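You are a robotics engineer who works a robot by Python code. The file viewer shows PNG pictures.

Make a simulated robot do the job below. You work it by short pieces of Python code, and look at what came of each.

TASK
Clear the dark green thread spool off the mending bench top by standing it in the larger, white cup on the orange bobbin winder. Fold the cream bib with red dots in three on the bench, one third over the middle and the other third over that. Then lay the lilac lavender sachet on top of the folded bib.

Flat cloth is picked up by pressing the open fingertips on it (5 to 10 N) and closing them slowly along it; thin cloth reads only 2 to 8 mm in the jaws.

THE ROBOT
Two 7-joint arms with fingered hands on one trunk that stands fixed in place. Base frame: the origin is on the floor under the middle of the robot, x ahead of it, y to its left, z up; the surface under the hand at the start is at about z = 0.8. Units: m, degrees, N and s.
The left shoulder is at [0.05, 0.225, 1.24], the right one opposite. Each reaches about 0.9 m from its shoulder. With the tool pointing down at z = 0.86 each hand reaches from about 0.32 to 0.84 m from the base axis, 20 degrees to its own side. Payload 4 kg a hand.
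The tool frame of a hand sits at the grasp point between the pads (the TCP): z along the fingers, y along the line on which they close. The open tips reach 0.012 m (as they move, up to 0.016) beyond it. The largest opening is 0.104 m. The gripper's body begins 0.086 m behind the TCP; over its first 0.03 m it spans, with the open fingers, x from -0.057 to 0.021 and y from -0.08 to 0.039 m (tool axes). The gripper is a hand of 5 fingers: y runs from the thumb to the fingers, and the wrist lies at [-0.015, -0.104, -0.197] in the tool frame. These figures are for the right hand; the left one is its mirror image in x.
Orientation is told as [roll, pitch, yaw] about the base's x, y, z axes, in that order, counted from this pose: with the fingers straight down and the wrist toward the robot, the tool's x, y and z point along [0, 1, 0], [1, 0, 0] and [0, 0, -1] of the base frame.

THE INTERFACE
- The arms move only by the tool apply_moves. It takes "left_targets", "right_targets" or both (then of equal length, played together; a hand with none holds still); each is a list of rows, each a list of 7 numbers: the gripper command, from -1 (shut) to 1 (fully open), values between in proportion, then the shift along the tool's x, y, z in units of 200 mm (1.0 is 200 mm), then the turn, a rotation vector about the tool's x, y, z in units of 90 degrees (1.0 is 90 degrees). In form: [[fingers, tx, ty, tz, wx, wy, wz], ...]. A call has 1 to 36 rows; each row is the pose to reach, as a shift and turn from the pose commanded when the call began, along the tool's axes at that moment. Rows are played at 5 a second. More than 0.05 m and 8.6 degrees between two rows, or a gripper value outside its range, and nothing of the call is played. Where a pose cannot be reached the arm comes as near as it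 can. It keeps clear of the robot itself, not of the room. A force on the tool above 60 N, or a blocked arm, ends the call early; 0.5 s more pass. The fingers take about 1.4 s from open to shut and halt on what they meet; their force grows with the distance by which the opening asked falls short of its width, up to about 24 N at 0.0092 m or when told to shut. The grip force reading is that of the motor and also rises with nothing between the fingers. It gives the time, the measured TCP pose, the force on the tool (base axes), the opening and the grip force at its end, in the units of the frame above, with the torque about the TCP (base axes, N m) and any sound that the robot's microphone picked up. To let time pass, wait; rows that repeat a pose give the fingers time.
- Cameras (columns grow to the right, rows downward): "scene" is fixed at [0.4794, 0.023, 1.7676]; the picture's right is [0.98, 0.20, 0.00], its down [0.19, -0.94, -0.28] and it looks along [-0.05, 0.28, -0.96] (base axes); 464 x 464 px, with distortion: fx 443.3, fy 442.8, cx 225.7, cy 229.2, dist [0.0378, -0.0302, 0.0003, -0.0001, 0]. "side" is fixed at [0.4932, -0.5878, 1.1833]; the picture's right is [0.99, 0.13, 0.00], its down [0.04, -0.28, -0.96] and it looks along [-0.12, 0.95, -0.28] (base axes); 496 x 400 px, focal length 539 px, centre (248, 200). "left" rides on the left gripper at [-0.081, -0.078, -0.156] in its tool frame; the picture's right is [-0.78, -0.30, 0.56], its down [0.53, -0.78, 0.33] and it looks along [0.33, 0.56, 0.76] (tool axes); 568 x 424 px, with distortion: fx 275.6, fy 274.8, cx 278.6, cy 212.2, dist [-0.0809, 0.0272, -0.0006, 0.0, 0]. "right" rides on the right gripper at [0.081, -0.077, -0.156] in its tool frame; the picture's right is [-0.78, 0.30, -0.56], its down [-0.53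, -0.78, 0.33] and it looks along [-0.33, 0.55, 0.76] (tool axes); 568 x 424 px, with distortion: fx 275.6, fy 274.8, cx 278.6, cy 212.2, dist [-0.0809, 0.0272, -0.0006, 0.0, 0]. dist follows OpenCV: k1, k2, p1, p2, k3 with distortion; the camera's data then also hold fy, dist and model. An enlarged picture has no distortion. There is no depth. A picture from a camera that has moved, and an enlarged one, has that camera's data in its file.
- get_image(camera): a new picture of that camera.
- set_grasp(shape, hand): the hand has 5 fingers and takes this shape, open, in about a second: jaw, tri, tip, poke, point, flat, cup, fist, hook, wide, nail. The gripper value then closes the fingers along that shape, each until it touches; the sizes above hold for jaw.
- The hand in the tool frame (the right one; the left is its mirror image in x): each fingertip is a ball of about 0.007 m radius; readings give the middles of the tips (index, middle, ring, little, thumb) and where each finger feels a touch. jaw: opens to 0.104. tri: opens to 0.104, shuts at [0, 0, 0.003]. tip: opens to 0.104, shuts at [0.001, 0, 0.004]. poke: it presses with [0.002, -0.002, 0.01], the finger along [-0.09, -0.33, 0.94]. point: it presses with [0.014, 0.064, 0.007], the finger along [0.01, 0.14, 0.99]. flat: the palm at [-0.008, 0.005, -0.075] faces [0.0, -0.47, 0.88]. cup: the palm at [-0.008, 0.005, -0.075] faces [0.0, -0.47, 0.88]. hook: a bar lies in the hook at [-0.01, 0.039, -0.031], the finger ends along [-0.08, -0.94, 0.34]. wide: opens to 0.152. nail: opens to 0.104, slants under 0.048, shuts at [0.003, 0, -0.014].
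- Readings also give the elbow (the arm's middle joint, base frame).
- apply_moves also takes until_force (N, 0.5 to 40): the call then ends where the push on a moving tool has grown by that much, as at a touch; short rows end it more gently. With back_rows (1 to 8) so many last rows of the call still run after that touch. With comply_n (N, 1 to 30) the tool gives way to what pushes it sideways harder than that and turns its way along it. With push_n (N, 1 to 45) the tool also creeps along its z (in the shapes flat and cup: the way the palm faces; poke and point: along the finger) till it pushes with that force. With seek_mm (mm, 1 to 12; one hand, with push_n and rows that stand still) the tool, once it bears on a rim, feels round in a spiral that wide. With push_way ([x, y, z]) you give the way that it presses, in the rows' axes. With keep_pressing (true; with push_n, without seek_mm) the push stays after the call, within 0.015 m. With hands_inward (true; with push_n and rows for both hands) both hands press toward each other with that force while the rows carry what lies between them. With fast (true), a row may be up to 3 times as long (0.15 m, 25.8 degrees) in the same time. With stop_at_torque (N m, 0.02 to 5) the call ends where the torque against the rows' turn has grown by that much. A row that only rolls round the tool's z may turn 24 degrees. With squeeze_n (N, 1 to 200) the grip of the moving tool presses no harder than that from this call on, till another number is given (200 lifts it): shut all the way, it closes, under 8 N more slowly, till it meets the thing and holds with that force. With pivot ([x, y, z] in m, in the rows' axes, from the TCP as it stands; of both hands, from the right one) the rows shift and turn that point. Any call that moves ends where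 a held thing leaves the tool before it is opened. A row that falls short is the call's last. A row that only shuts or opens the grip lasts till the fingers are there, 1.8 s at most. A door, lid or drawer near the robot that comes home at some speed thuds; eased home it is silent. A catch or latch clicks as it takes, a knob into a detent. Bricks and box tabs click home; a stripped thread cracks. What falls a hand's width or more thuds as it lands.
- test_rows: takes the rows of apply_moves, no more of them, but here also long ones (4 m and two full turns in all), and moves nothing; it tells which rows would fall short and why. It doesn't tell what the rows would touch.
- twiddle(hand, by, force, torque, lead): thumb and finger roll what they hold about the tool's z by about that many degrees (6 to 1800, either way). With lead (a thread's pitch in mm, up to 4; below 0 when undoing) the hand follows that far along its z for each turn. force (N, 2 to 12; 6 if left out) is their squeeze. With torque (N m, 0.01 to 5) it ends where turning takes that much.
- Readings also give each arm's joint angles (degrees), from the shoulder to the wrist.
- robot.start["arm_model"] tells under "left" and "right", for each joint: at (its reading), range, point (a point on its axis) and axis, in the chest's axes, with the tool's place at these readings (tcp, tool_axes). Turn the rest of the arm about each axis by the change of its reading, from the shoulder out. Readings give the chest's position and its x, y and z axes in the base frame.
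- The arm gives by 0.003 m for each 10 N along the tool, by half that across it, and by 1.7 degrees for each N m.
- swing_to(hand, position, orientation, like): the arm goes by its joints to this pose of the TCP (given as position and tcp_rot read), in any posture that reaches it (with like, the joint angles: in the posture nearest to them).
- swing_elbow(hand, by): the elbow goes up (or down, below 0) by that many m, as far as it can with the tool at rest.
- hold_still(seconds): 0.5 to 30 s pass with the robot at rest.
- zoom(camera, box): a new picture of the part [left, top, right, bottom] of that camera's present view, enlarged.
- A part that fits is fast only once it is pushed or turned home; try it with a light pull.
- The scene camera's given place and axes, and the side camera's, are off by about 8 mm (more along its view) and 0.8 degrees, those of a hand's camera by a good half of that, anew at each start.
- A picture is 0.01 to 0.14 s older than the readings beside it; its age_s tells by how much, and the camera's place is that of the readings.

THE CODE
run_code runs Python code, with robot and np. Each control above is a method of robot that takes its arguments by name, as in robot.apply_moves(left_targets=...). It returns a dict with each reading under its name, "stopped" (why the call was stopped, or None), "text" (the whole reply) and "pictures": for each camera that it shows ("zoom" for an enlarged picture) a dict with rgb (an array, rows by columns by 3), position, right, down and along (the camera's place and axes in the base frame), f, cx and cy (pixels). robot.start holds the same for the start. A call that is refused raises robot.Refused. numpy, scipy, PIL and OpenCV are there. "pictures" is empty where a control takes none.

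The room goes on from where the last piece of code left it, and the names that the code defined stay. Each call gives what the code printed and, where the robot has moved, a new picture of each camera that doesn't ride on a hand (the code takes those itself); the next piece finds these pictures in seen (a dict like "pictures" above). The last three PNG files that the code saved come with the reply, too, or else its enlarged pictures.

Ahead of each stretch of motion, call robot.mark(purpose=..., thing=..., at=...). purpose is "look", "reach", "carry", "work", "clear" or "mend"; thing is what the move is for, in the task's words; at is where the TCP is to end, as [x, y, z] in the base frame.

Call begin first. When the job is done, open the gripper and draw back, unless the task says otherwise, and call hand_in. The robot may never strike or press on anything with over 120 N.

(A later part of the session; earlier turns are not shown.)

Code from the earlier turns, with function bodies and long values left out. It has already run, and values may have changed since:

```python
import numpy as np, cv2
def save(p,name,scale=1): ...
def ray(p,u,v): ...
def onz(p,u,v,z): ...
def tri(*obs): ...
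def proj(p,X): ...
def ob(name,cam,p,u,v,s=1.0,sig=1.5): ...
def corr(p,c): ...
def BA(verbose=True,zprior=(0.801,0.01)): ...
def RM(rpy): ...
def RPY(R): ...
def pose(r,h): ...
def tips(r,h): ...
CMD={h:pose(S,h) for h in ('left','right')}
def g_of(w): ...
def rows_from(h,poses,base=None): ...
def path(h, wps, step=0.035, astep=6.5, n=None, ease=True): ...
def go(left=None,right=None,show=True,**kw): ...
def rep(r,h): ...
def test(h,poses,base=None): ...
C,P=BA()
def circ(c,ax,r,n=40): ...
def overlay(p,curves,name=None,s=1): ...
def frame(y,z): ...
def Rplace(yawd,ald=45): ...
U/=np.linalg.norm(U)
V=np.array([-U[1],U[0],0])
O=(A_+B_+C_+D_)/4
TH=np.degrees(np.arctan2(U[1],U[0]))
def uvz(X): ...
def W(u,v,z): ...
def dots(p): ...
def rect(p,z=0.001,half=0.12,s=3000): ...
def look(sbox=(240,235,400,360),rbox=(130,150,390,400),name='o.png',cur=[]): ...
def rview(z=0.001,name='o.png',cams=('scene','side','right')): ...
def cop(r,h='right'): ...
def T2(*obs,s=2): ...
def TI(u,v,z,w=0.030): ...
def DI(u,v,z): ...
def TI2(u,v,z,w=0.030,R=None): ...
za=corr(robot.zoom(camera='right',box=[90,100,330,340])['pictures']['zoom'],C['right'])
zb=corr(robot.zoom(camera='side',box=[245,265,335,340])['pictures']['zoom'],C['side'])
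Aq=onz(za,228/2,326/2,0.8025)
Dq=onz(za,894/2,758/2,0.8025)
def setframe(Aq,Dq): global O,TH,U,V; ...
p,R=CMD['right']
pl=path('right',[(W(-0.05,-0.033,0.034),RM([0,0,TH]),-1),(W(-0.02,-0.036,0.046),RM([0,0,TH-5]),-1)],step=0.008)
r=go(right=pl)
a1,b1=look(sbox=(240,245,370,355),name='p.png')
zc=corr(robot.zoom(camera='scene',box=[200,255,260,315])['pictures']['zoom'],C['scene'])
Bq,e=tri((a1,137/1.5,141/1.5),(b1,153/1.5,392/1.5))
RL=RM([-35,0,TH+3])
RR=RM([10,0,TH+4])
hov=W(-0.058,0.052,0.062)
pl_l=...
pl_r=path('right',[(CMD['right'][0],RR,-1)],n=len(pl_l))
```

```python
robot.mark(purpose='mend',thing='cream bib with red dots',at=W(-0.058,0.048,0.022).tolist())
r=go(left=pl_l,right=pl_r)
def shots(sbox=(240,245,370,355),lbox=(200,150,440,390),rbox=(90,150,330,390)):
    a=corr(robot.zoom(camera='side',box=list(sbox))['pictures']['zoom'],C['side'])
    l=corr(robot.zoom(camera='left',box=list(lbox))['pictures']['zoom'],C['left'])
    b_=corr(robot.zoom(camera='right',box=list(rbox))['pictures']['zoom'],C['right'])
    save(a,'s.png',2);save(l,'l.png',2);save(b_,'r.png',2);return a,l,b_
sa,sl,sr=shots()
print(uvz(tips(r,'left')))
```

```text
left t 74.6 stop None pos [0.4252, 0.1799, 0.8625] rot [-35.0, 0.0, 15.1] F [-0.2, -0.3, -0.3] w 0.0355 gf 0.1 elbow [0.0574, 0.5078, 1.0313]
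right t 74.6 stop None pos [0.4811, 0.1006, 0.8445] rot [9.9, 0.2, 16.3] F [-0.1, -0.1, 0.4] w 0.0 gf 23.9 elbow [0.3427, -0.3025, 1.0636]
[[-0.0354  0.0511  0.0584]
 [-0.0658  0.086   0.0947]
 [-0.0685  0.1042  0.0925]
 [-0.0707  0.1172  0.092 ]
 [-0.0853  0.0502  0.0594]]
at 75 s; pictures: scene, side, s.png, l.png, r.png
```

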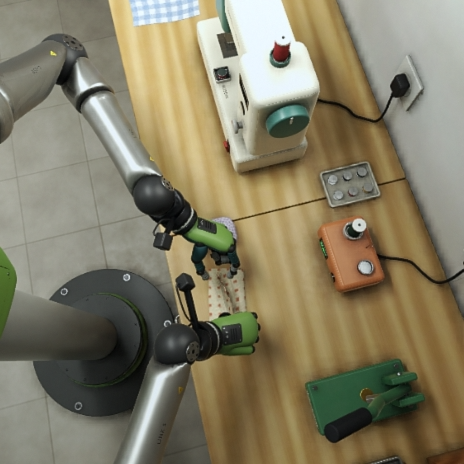

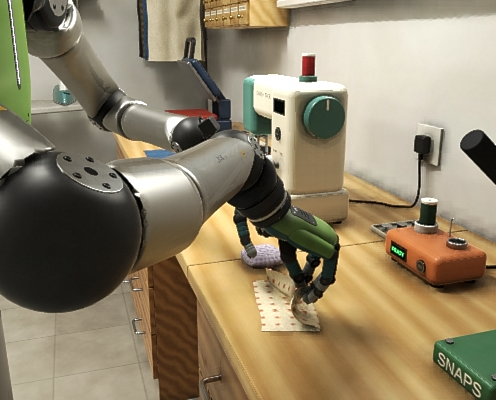

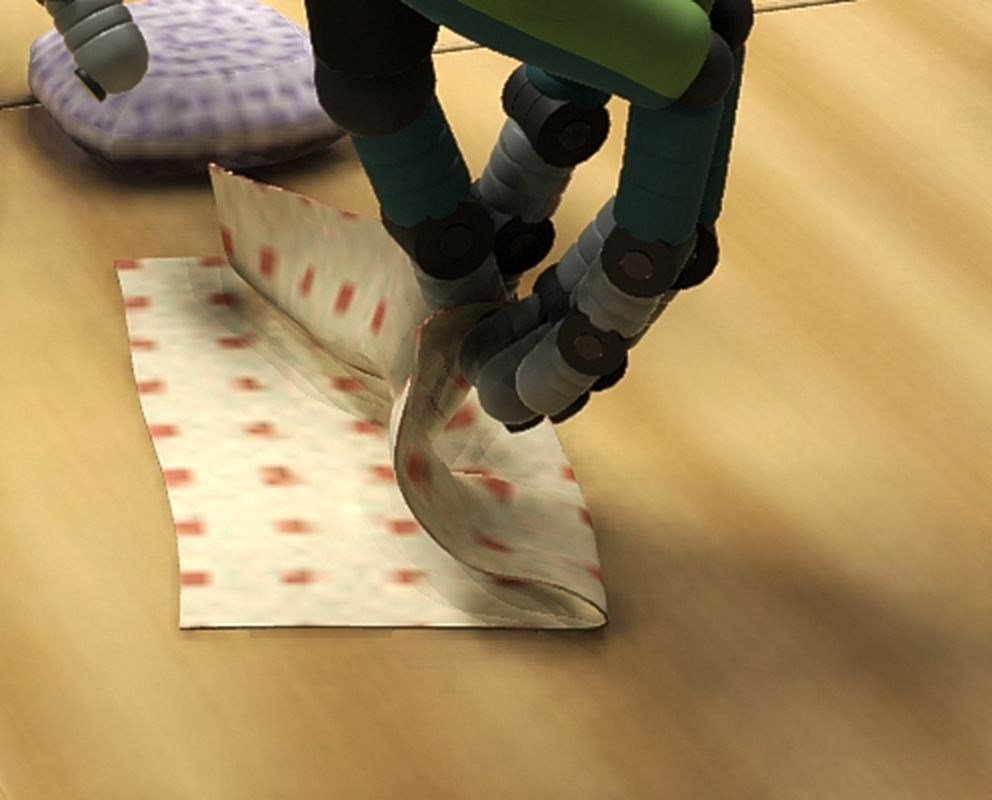

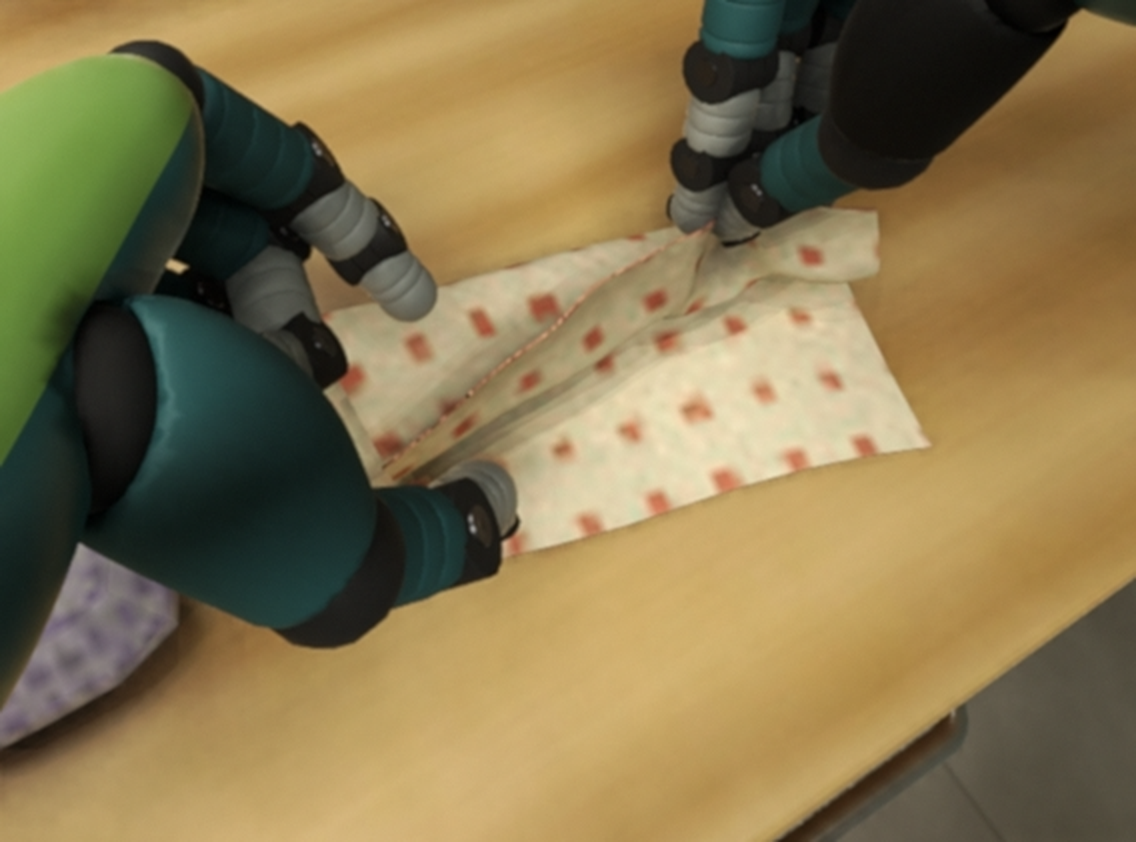

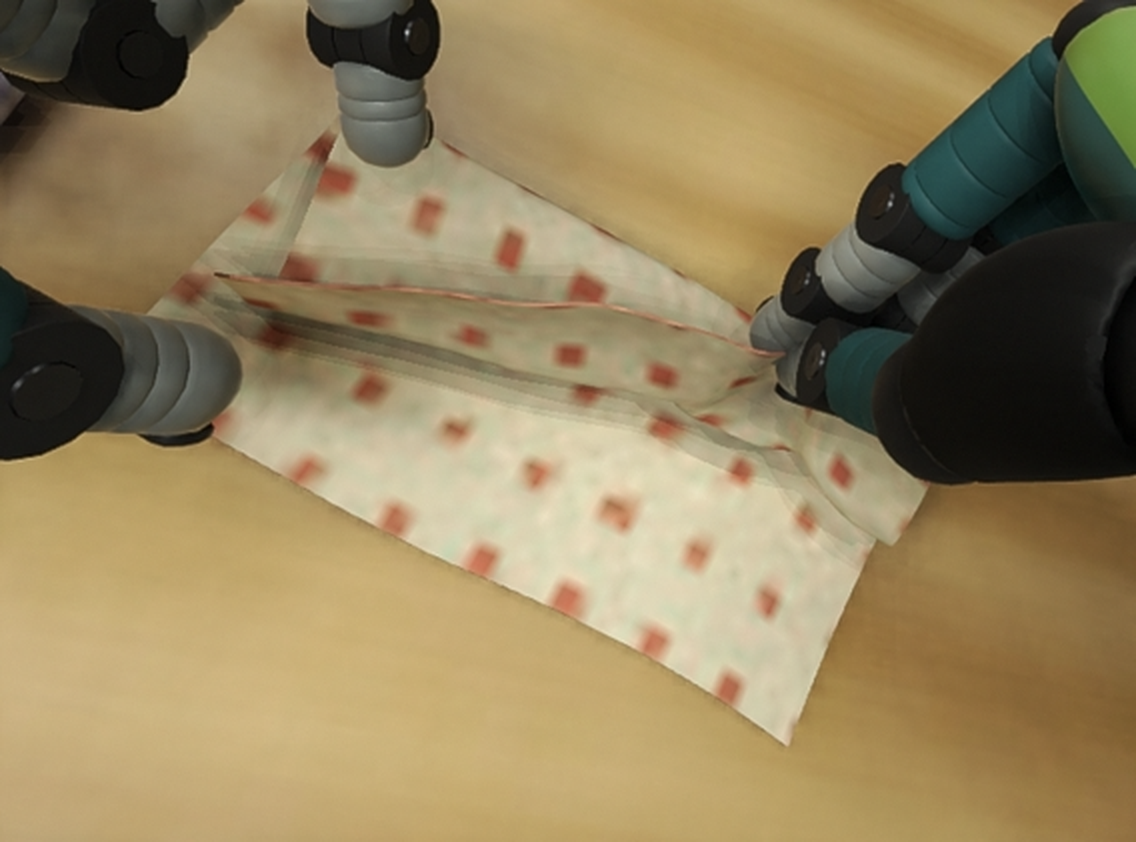

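```python
print('B',T2((sa,210,165),(sr,214,274)))
for n,o in [('d2',((sa,268,262),(sl,462,427),(sr,368,319))),('d3',((sa,307,282),(sl,528,381),(sr,472,336))),('d4',((sa,344,297),(sl,593,339),(sr,570,354))),('d5',((sa,378,315),(sl,655,300),(sr,662,376)))]: print(n,T2(*o))
print('D',T2((sa,180,628),(sl,931,446),(sr,789,746)))
print('e2',T2((sa,258,182),(sl,440,415),(sr,335,286)))
print(uvz(tips(r,'right')))
```

```text
B (array([-59.3,  64.4,  29.2]), [0.0011, 0.0011])
d2 (array([-49.1,  43.7,  14.7]), [0.0011, 0.0022, 0.0028])
d3 (array([-43.4,  24.4,  19.3]), [0.0012, 0.0021, 0.0027])
d4 (array([-38.6,   5.7,  24.9]), [0.0011, 0.0021, 0.0027])
d5 (array([-34.6, -12.4,  29.7]), [0.0011, 0.0022, 0.0027])
D (array([-81. , -78. ,   0.3]), [0.001, 0.0025, 0.0029])
e2 (array([-51. ,  49.7,  30.3]), [0.0011, 0.0025, 0.0031])
[[-0.0204 -0.0299  0.0404]
 [-0.0203 -0.0478  0.0378]
 [-0.0203 -0.0638  0.0403]
 [-0.0174 -0.0803  0.0485]
 [-0.0228 -0.0377  0.0414]]
at 75 s; pictures: none, as the robot has not moved
```

```python
CMD['left']=pose(r,'left');p,R=CMD['left']
r=go(left=path('left',[(p+U*0.007+[0,0,-0.037],R,g_of(0.028))],step=0.014))
print(uvz(tips(r,'left')))
sa,sl,sr=shots()
```

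```text
left t 75.9 stop None pos [0.4339, 0.1836, 0.8243] rot [-35.0, 0.0, 15.1] F [0.5, 1.5, -0.4] w 0.0282 gf 0.0 elbow [0.0578, 0.4975, 1.0193]
[[-0.0292  0.0533  0.0208]
 [-0.0562  0.0881  0.0578]
 [-0.0592  0.106   0.0543]
 [-0.0617  0.1188  0.0529]
 [-0.0727  0.0522  0.0214]]
at 76 s; pictures: scene, side, s.png, l.png, r.png
```

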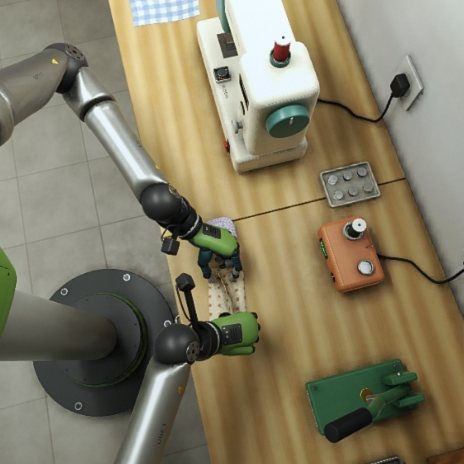

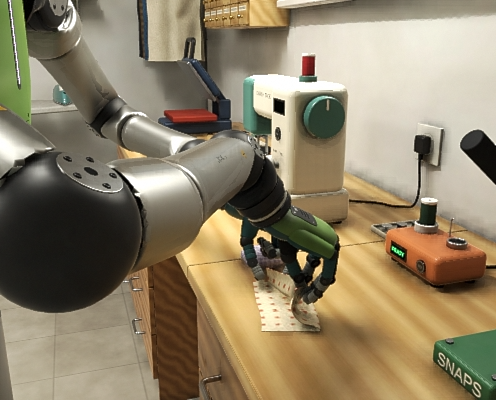

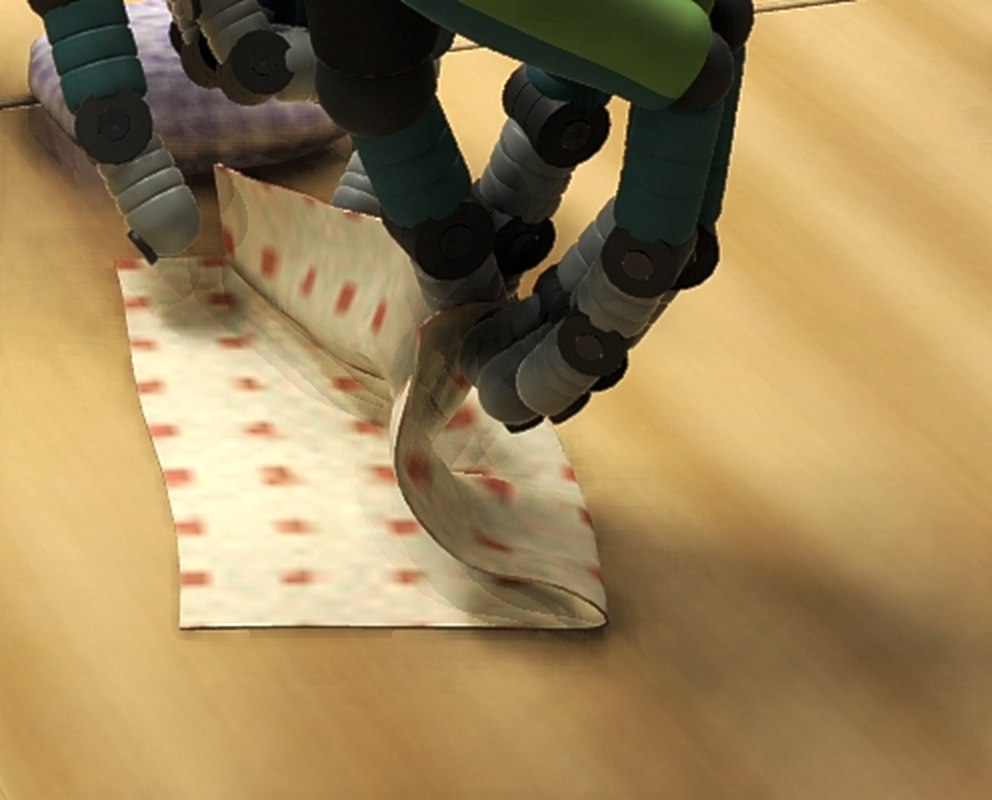

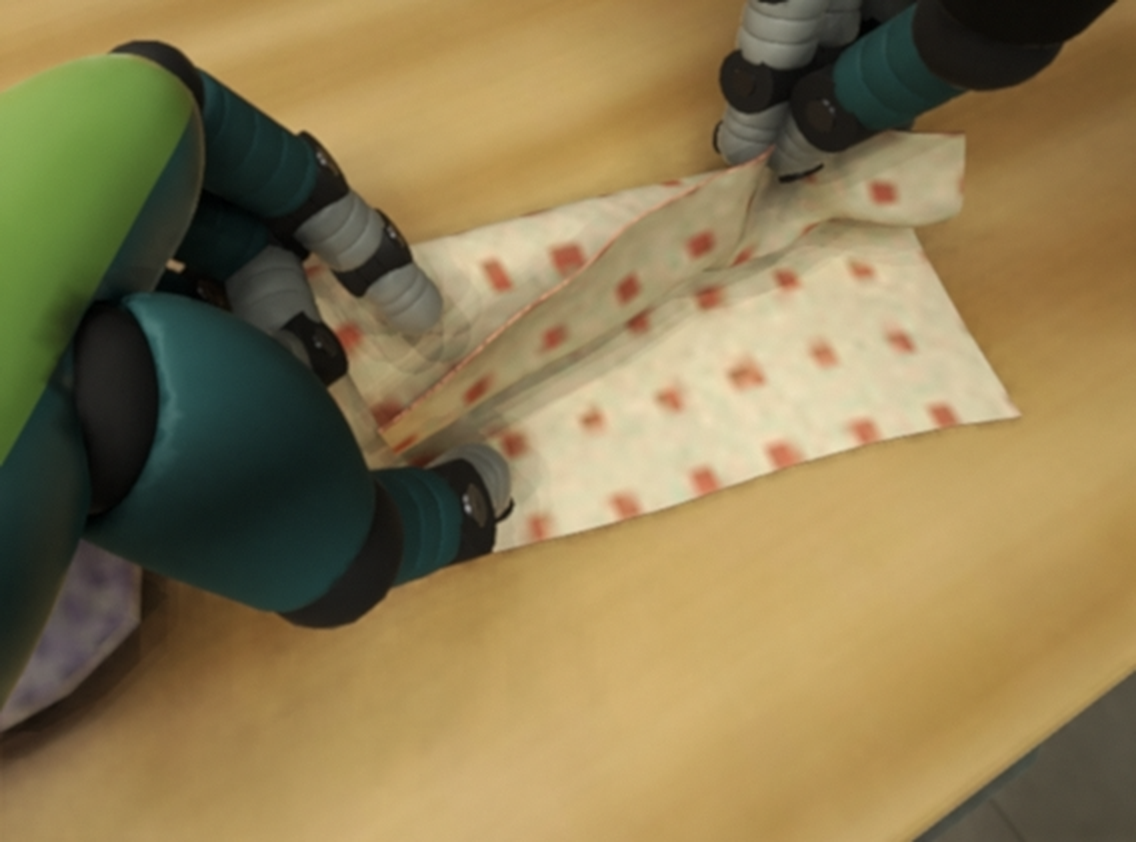

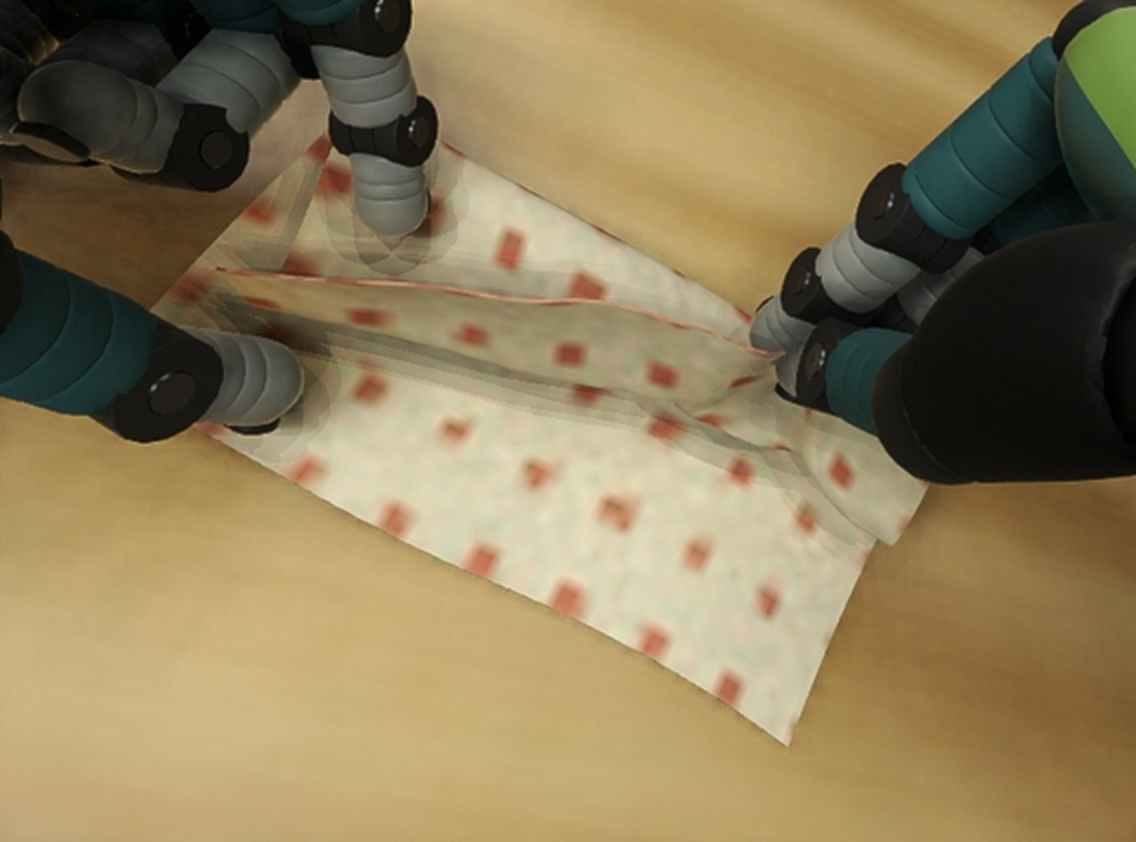

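```python
CMD['left']=pose(r,'left');p,R=CMD['left']
r=go(left=[(p,R,-1)],squeeze_n=10)
print(r['left_fingertips'])
robot.mark(purpose='work',thing='cream bib with red dots',at=W(-0.012,-0.034,0.018).tolist())
RL2=RM([-35,0,TH]);RR2=RM([10,0,TH])
oL=-RL2@np.array([0,0,0.004]);oR=-RR2@np.array([0,0.003,0.003])
n=11
pl_l=path('left',[(W(-0.025,0.059,0.048)+oL,RL2,-1),(W(0.012,0.061,0.05)+oL,RL2,-1),(W(0.046,0.061,0.036)+oL,RL2,-1)],n=n)
pl_r=path('right',[(W(-0.010,-0.035,0.05)+oR,RR2,-1),(W(0.016,-0.034,0.05)+oR,RR2,-1),(W(0.046,-0.034,0.036)+oR,RR2,-1)],n=n)
print([round(float(np.linalg.norm(a[0]-oL-b_[0]+oR)),3) for a,b_ in zip(pl_l,pl_r)])
print(robot.test_rows(left_targets=rows_from('left',pl_l),right_targets=rows_from('right',pl_r))['text'])
sa,sl,sr=shots()
```

```text
left t 77.6 stop None pos [0.4339, 0.1839, 0.8244] rot [-35.0, 0.0, 15.1] F [-0.2, 0.8, 0.3] w 0.0 gf 9.0 elbow [0.0579, 0.4954, 1.0186]
[[-0.0017, 0.0057, 0.0056], [0.0085, -0.004, -0.0474], [0.0252, -0.0061, -0.0549], [0.0366, -0.0079, -0.0612], [0.0008, -0.0071, 0.0041]]
[0.096, 0.095, 0.095, 0.096, 0.096, 0.096, 0.095, 0.095, 0.095, 0.095, 0.095]
every row is in reach
left fingertips at the last pose, as now bent (base frame): [[0.534, 0.207, 0.84], [0.515, 0.247, 0.877], [0.508, 0.264, 0.874], [0.504, 0.276, 0.873], [0.522, 0.21, 0.838]]
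right fingertips at the last pose, as now bent (base frame): [[0.543, 0.124, 0.836], [0.546, 0.105, 0.833], [0.549, 0.09, 0.834], [0.554, 0.074, 0.843], [0.542, 0.115, 0.837]]
at 78 s; pictures: scene, side, s.png, l.png, r.png
```

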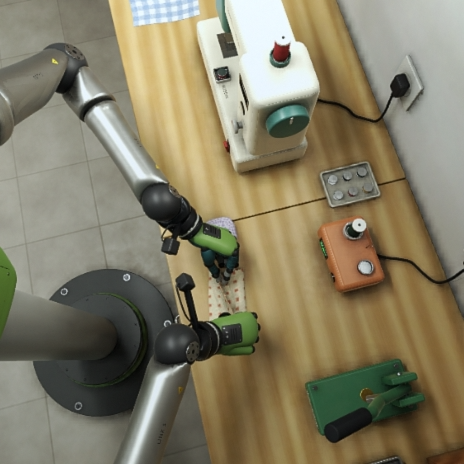

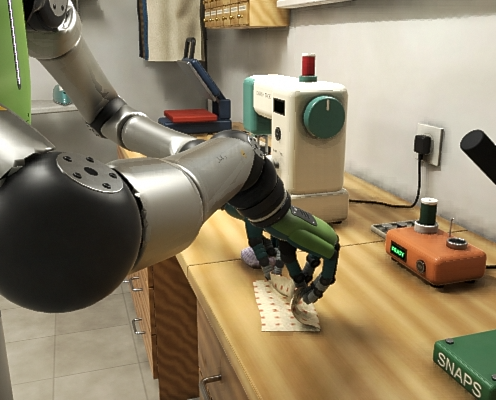

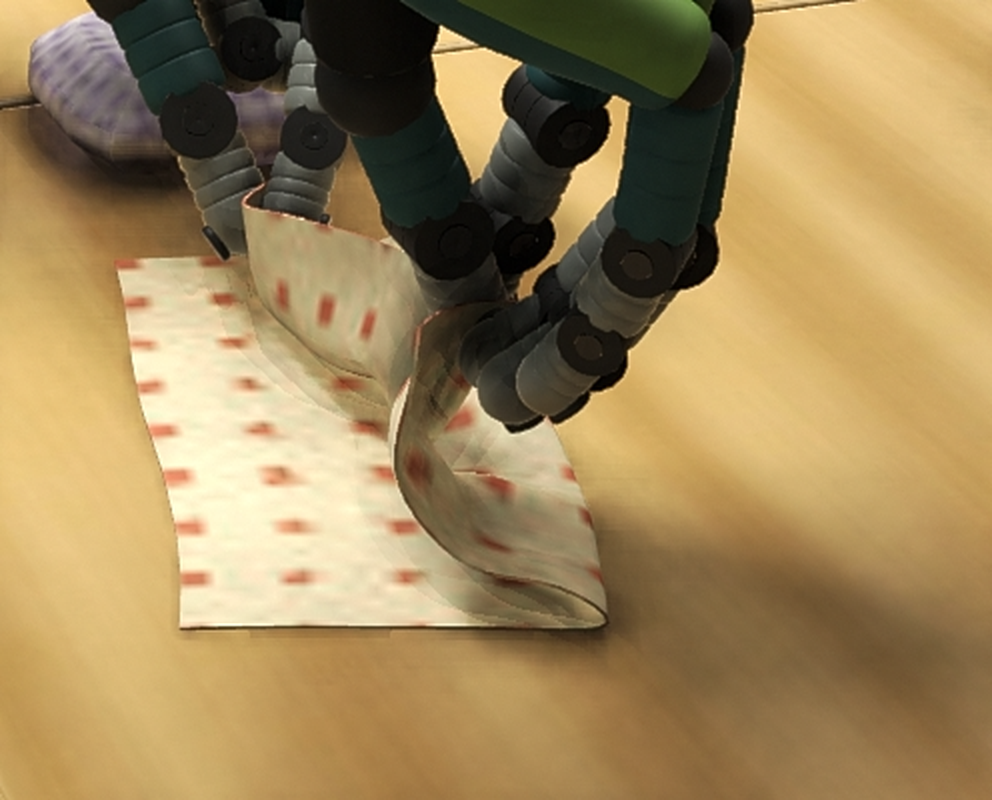

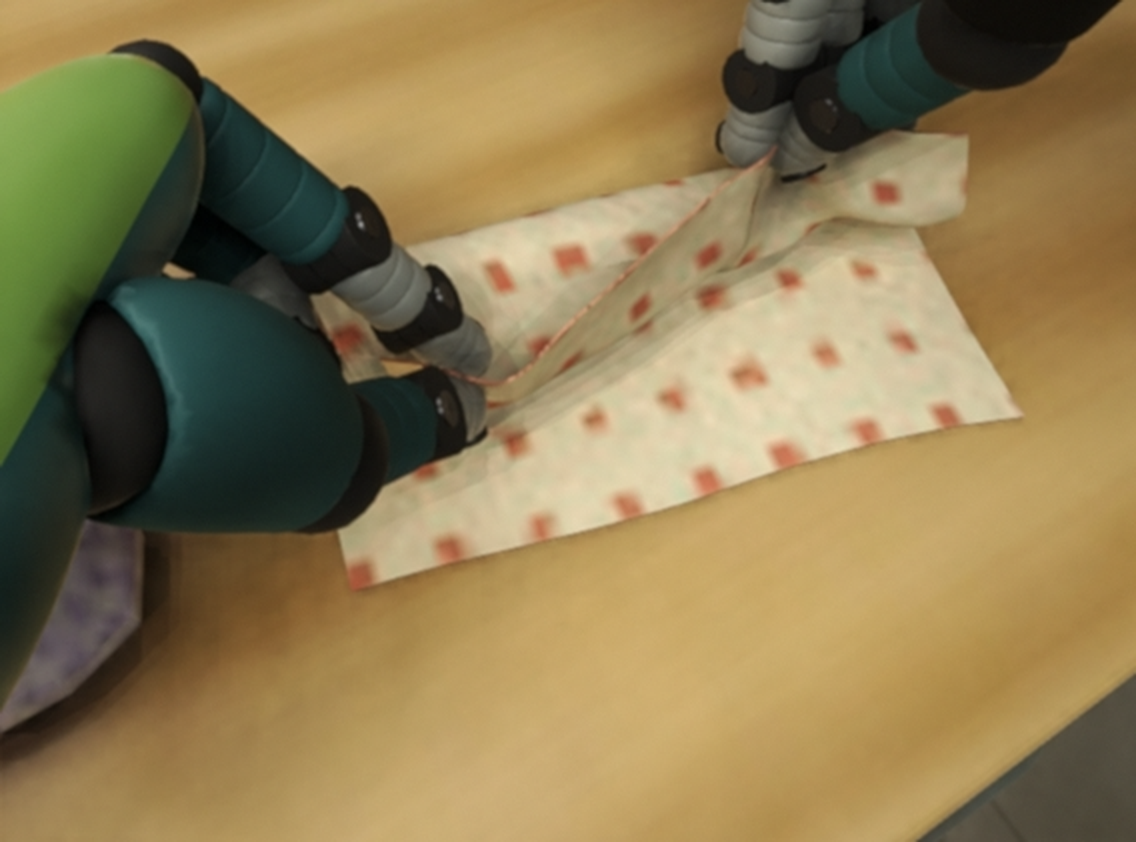

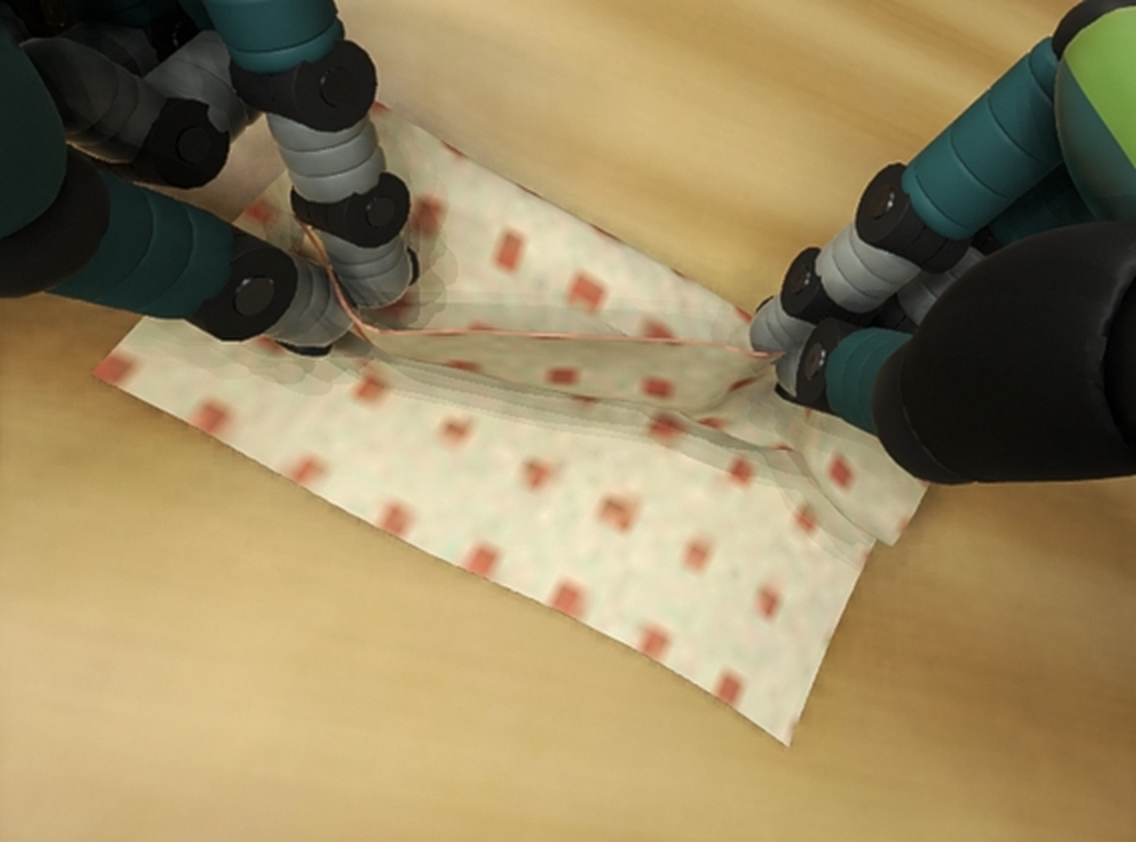

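```python
r=go(left=pl_l,right=pl_r)
print(uvz(tips(r,'left'))[[0,4]],uvz(tips(r,'right'))[[0,1,4]])
sa,sl,sr=shots(sbox=(245,245,375,355),lbox=(180,150,460,410),rbox=(70,150,350,410))
```

```text
left t 80.8 stop None pos [0.5259, 0.212, 0.8404] rot [-35.0, 0.1, 12.5] F [0.6, -1.3, 0.0] w 0.0 gf 10.1 elbow [0.1255, 0.499, 1.0329]
right t 80.8 stop None pos [0.5426, 0.1159, 0.8383] rot [9.9, 0.3, 12.6] F [0.5, 1.0, -1.1] w 0.0 gf 23.8 elbow [0.3522, -0.2652, 1.069]
[[0.0498 0.0543 0.0402]
 [0.0418 0.0622 0.0366]] [[ 0.0434 -0.0281  0.0342]
 [ 0.0424 -0.0461  0.0316]
 [ 0.0405 -0.0358  0.0352]]
at 82 s; pictures: scene, side, s.png, l.png, r.png
```

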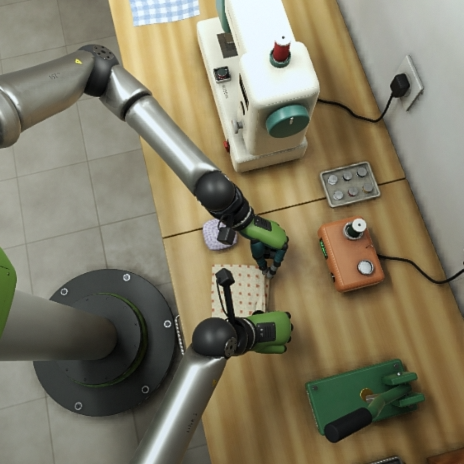

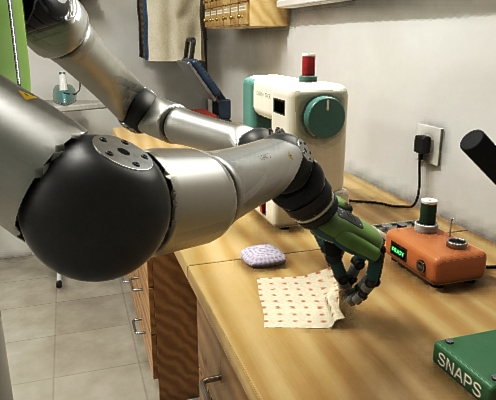

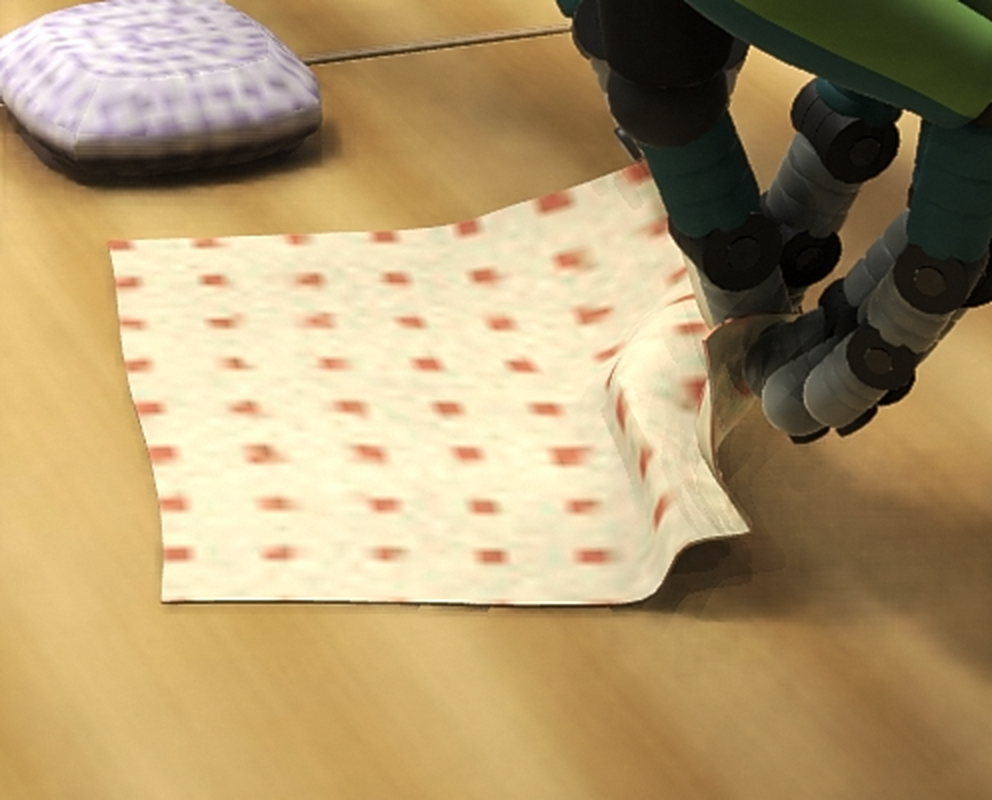

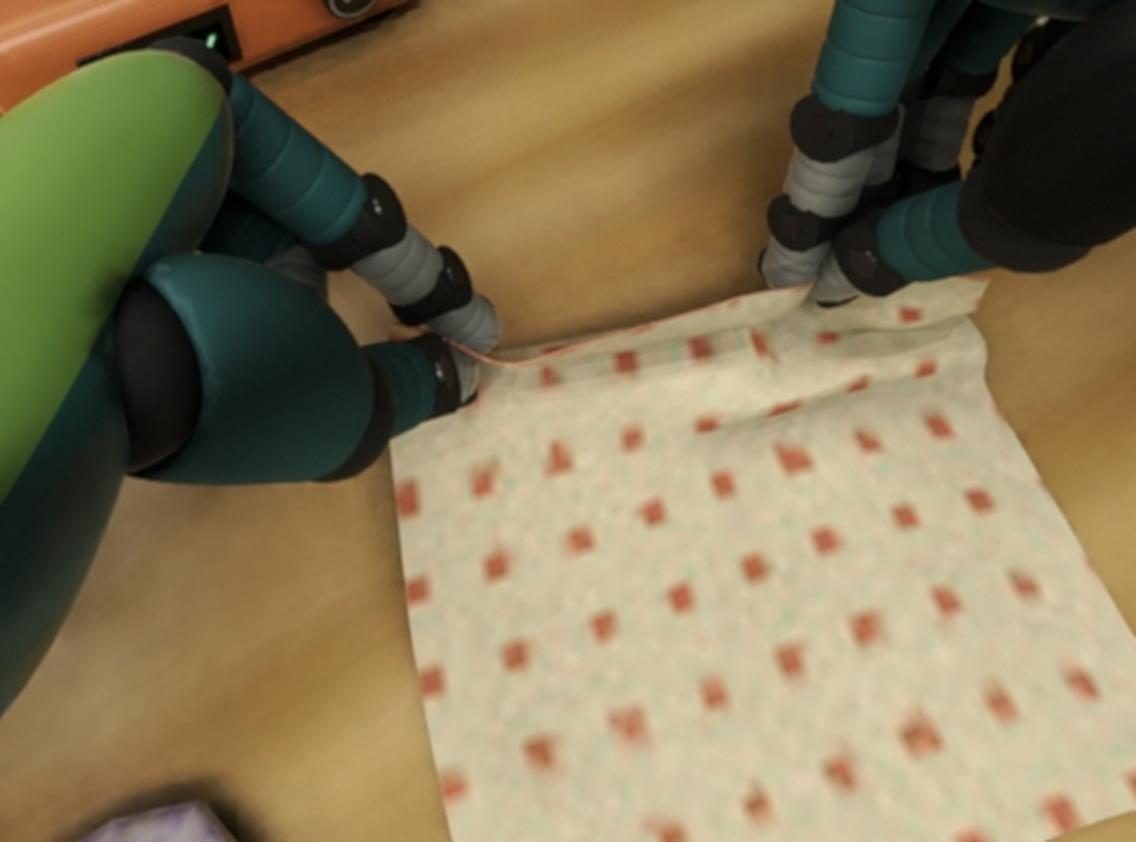

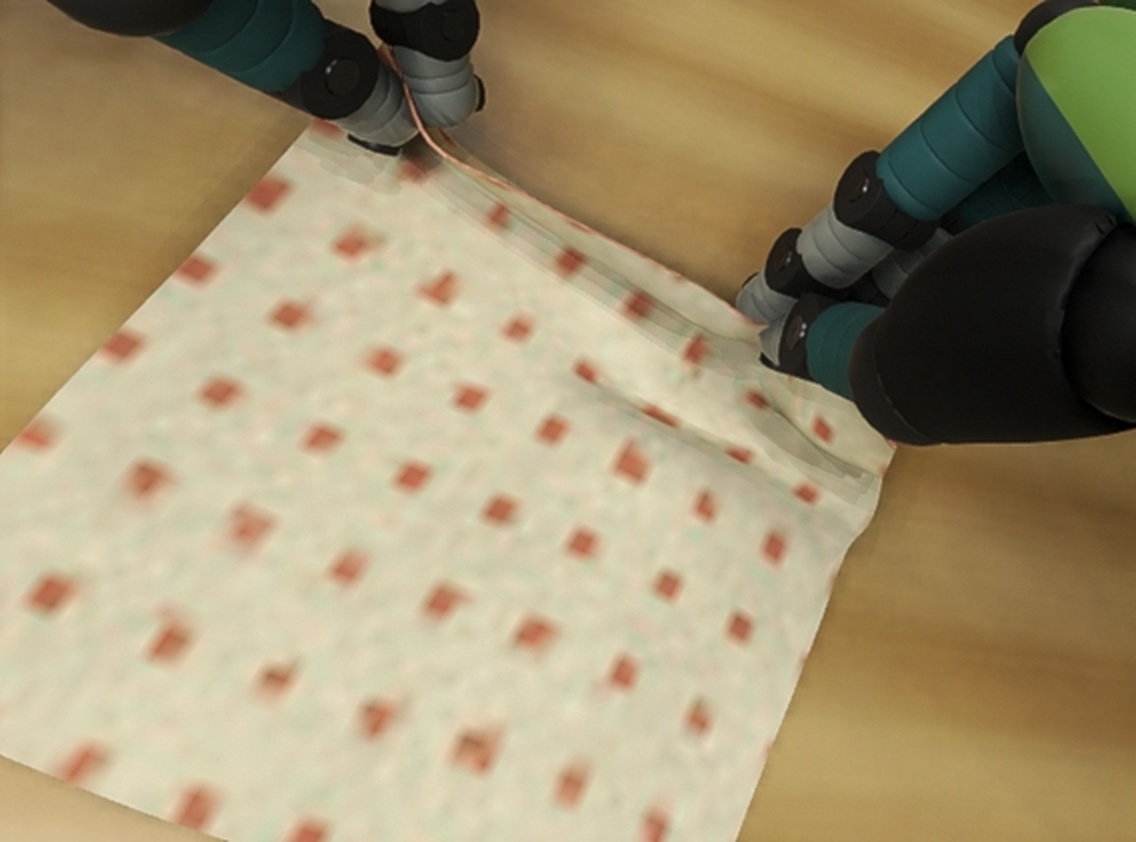

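```python
rview(z=0.001,cams=('scene','left','right'))
Aq=onz(sa,55,120.5,0.8013);Dq=onz(sa,81,301,0.8013);print(uvz(Aq),uvz(Dq))
for n,o in [('c8r2',((sl,468,398),(sr,412,172))),('c8r3',((sl,547,377),(sr,497,215))),('c8r4',((sl,625,362),(sr,568,261))),('c8r5',((sl,700,349),(sr,636,305))),('c8r6',((sl,762,345),(sr,694,349))),('c8r7',((sl,826,338),(sr,755,400))),('c8r8',((sl,909,315),(sr,821,429))),
 ('c7r1',((sl,407,497),(sr,266,194))),('c7r2',((sl,484,482),(sr,353,243))),('c7r3',((sl,558,458),(sr,439,289))),('c7r4',((sl,631,438),(sr,517,329))),('c7r5',((sl,706,425),(sr,584,372))),('c7r6',((sl,783,408),(sr,658,414))),('c7r7',((sl,858,384),(sr,739,455))),('c7r8',((sl,926,369),(sr,806,493))),
 ('c6r1',((sl,416,590),(sr,195,269))),('c6r6',((sl,793,458),(sr,630,461))),('c6r8',((sl,938,426),(sr,774,547)))]: print(n,T2(*o))
```

```text
[-0.0716  0.0866  0.0008] [-0.0776 -0.0695  0.0008]
c8r2 (array([49.2, 57.5,  6.5]), [0.0013, 0.0013])
c8r3 (array([48.6, 35.8,  7.1]), [0.0016, 0.0016])
c8r4 (array([44.8, 15.8, 10.7]), [0.0015, 0.0015])
c8r5 (array([41.1, -3.1, 13.9]), [0.0016, 0.0016])
c8r6 (array([ 38.6, -20.7,  10.7]), [0.0019, 0.0019])
c8r7 (array([ 37. , -42. ,   3.6]), [0.0015, 0.0015])
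c8r8 (array([ 30.6, -54.1,  22.2]), [0.0017, 0.0017])
c7r1 (array([29.8, 79.8,  5.4]), [0.0009, 0.0009])
c7r2 (array([29.2, 60. ,  1.1]), [0.0014, 0.0014])
c7r3 (array([30.1, 39. , -3.6]), [0.0011, 0.0011])
c7r4 (array([29.4, 18.6, -3.6]), [0.0013, 0.0013])
c7r5 (array([25.6, -0.2,  0.6]), [0.0014, 0.0014])
c7r6 (array([ 23.1, -20.3,   3.5]), [0.0015, 0.0015])
c7r7 (array([ 23.1, -43.4,   2.1]), [0.0014, 0.0014])
c7r8 (array([ 21.4, -63.2,   2.3]), [0.0016, 0.0016])
c6r1 (array([10.6, 83.6, -2.1]), [0.0011, 0.0011])
c6r6 (array([ 12.5, -20.2,  -5.5]), [0.0016, 0.0016])
c6r8 (array([  8.8, -63.4,  -8.3]), [0.0016, 0.0016])
at 84 s; pictures: o.png
```

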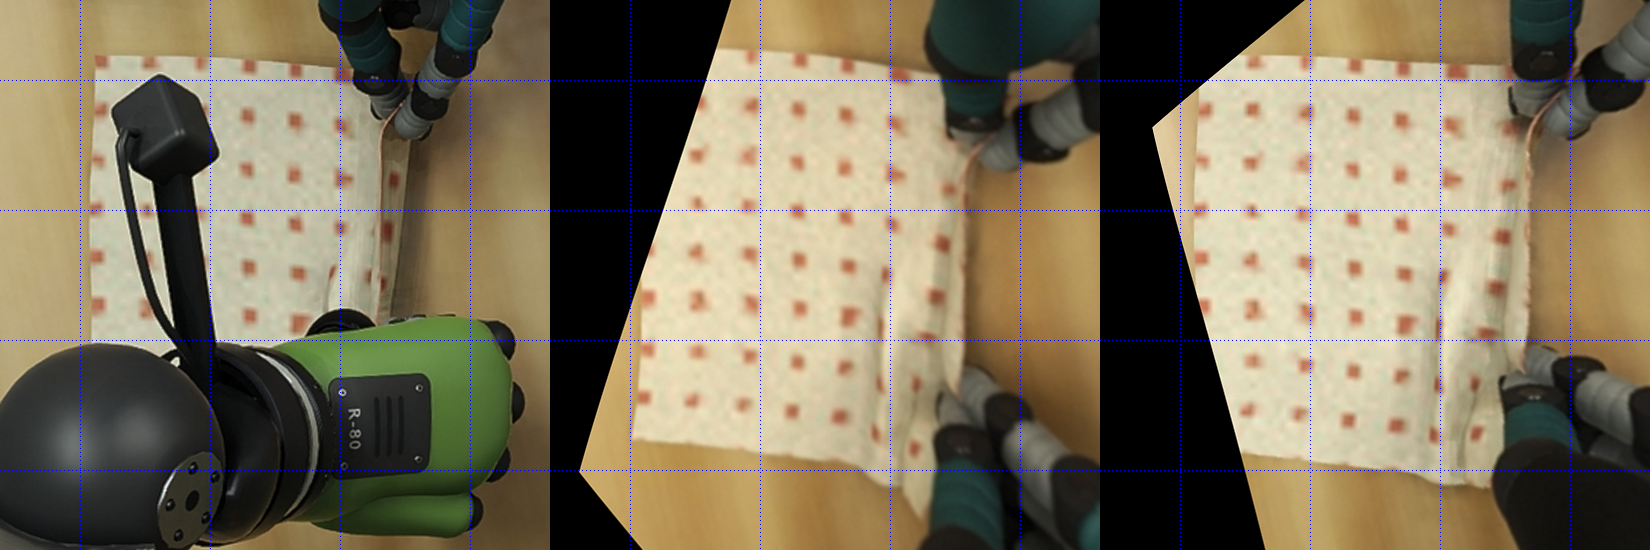

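```python
setframe(Aq,Dq);print(O,TH)
CMD['left']=pose(r,'left');CMD['right']=pose(r,'right')
RL2=RM([-35,0,TH]);RR2=RM([10,0,TH])
oL=-RL2@np.array([0,0,0.004]);oR=-RR2@np.array([0,0.003,0.003])
bl=uvz(CMD['left'][0]-oL);br=uvz(CMD['right'][0]-oR);print(bl,br)
vl,vr=bl[1]+0.002,br[1]+0.001
def Wa(a,v,z): return W(a-0.078,v,z)
robot.mark(purpose='work',thing='cream bib with red dots',at=(Wa(0.067,vr,0.019)+oR).tolist())
n=10
pl_l=path('left',[(Wa(0.100,vl,0.043)+oL,RL2,-1),(Wa(0.082,vl,0.034)+oL,RL2,-1),(Wa(0.071,vl,0.019)+oL,RL2,-1)],n=n)
pl_r=path('right',[(Wa(0.098,vr,0.046)+oR,RR2,-1),(Wa(0.078,vr,0.036)+oR,RR2,-1),(Wa(0.067,vr,0.019)+oR,RR2,-1)],n=n)
r=go(left=pl_l,right=pl_r)
print(uvz(tips(r,'left'))[[0,4]],uvz(tips(r,'right'))[[0,1,4]])
sa,sl,sr=shots(sbox=(245,245,365,345),lbox=(180,150,460,410),rbox=(70,150,350,410))
rview(z=0.002,cams=('scene','left','right'))
```

```text
[0.4969 0.1476 0.8005] 10.113538064932065
[0.0398 0.0561 0.0366] [ 0.0424 -0.0387  0.0348]
left t 85.8 stop None pos [0.4788, 0.2087, 0.823] rot [-35.2, -0.1, 10.2] F [-0.1, -3.7, -0.2] w 0.0 gf 9.9 elbow [0.0964, 0.509, 1.0382]
right t 85.8 stop None pos [0.4911, 0.1095, 0.8221] rot [9.8, -0.1, 9.9] F [-1.8, 3.2, -0.1] w 0.0 gf 23.9 elbow [0.3362, -0.2811, 1.0468]
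[[-0.0027  0.0553  0.0228]
 [-0.0107  0.0631  0.0192]] [[-0.0102 -0.0295  0.018 ]
 [-0.0113 -0.0475  0.0154]
 [-0.0131 -0.0372  0.019 ]]
at 86 s; pictures: scene, side, l.png, r.png, o.png
```

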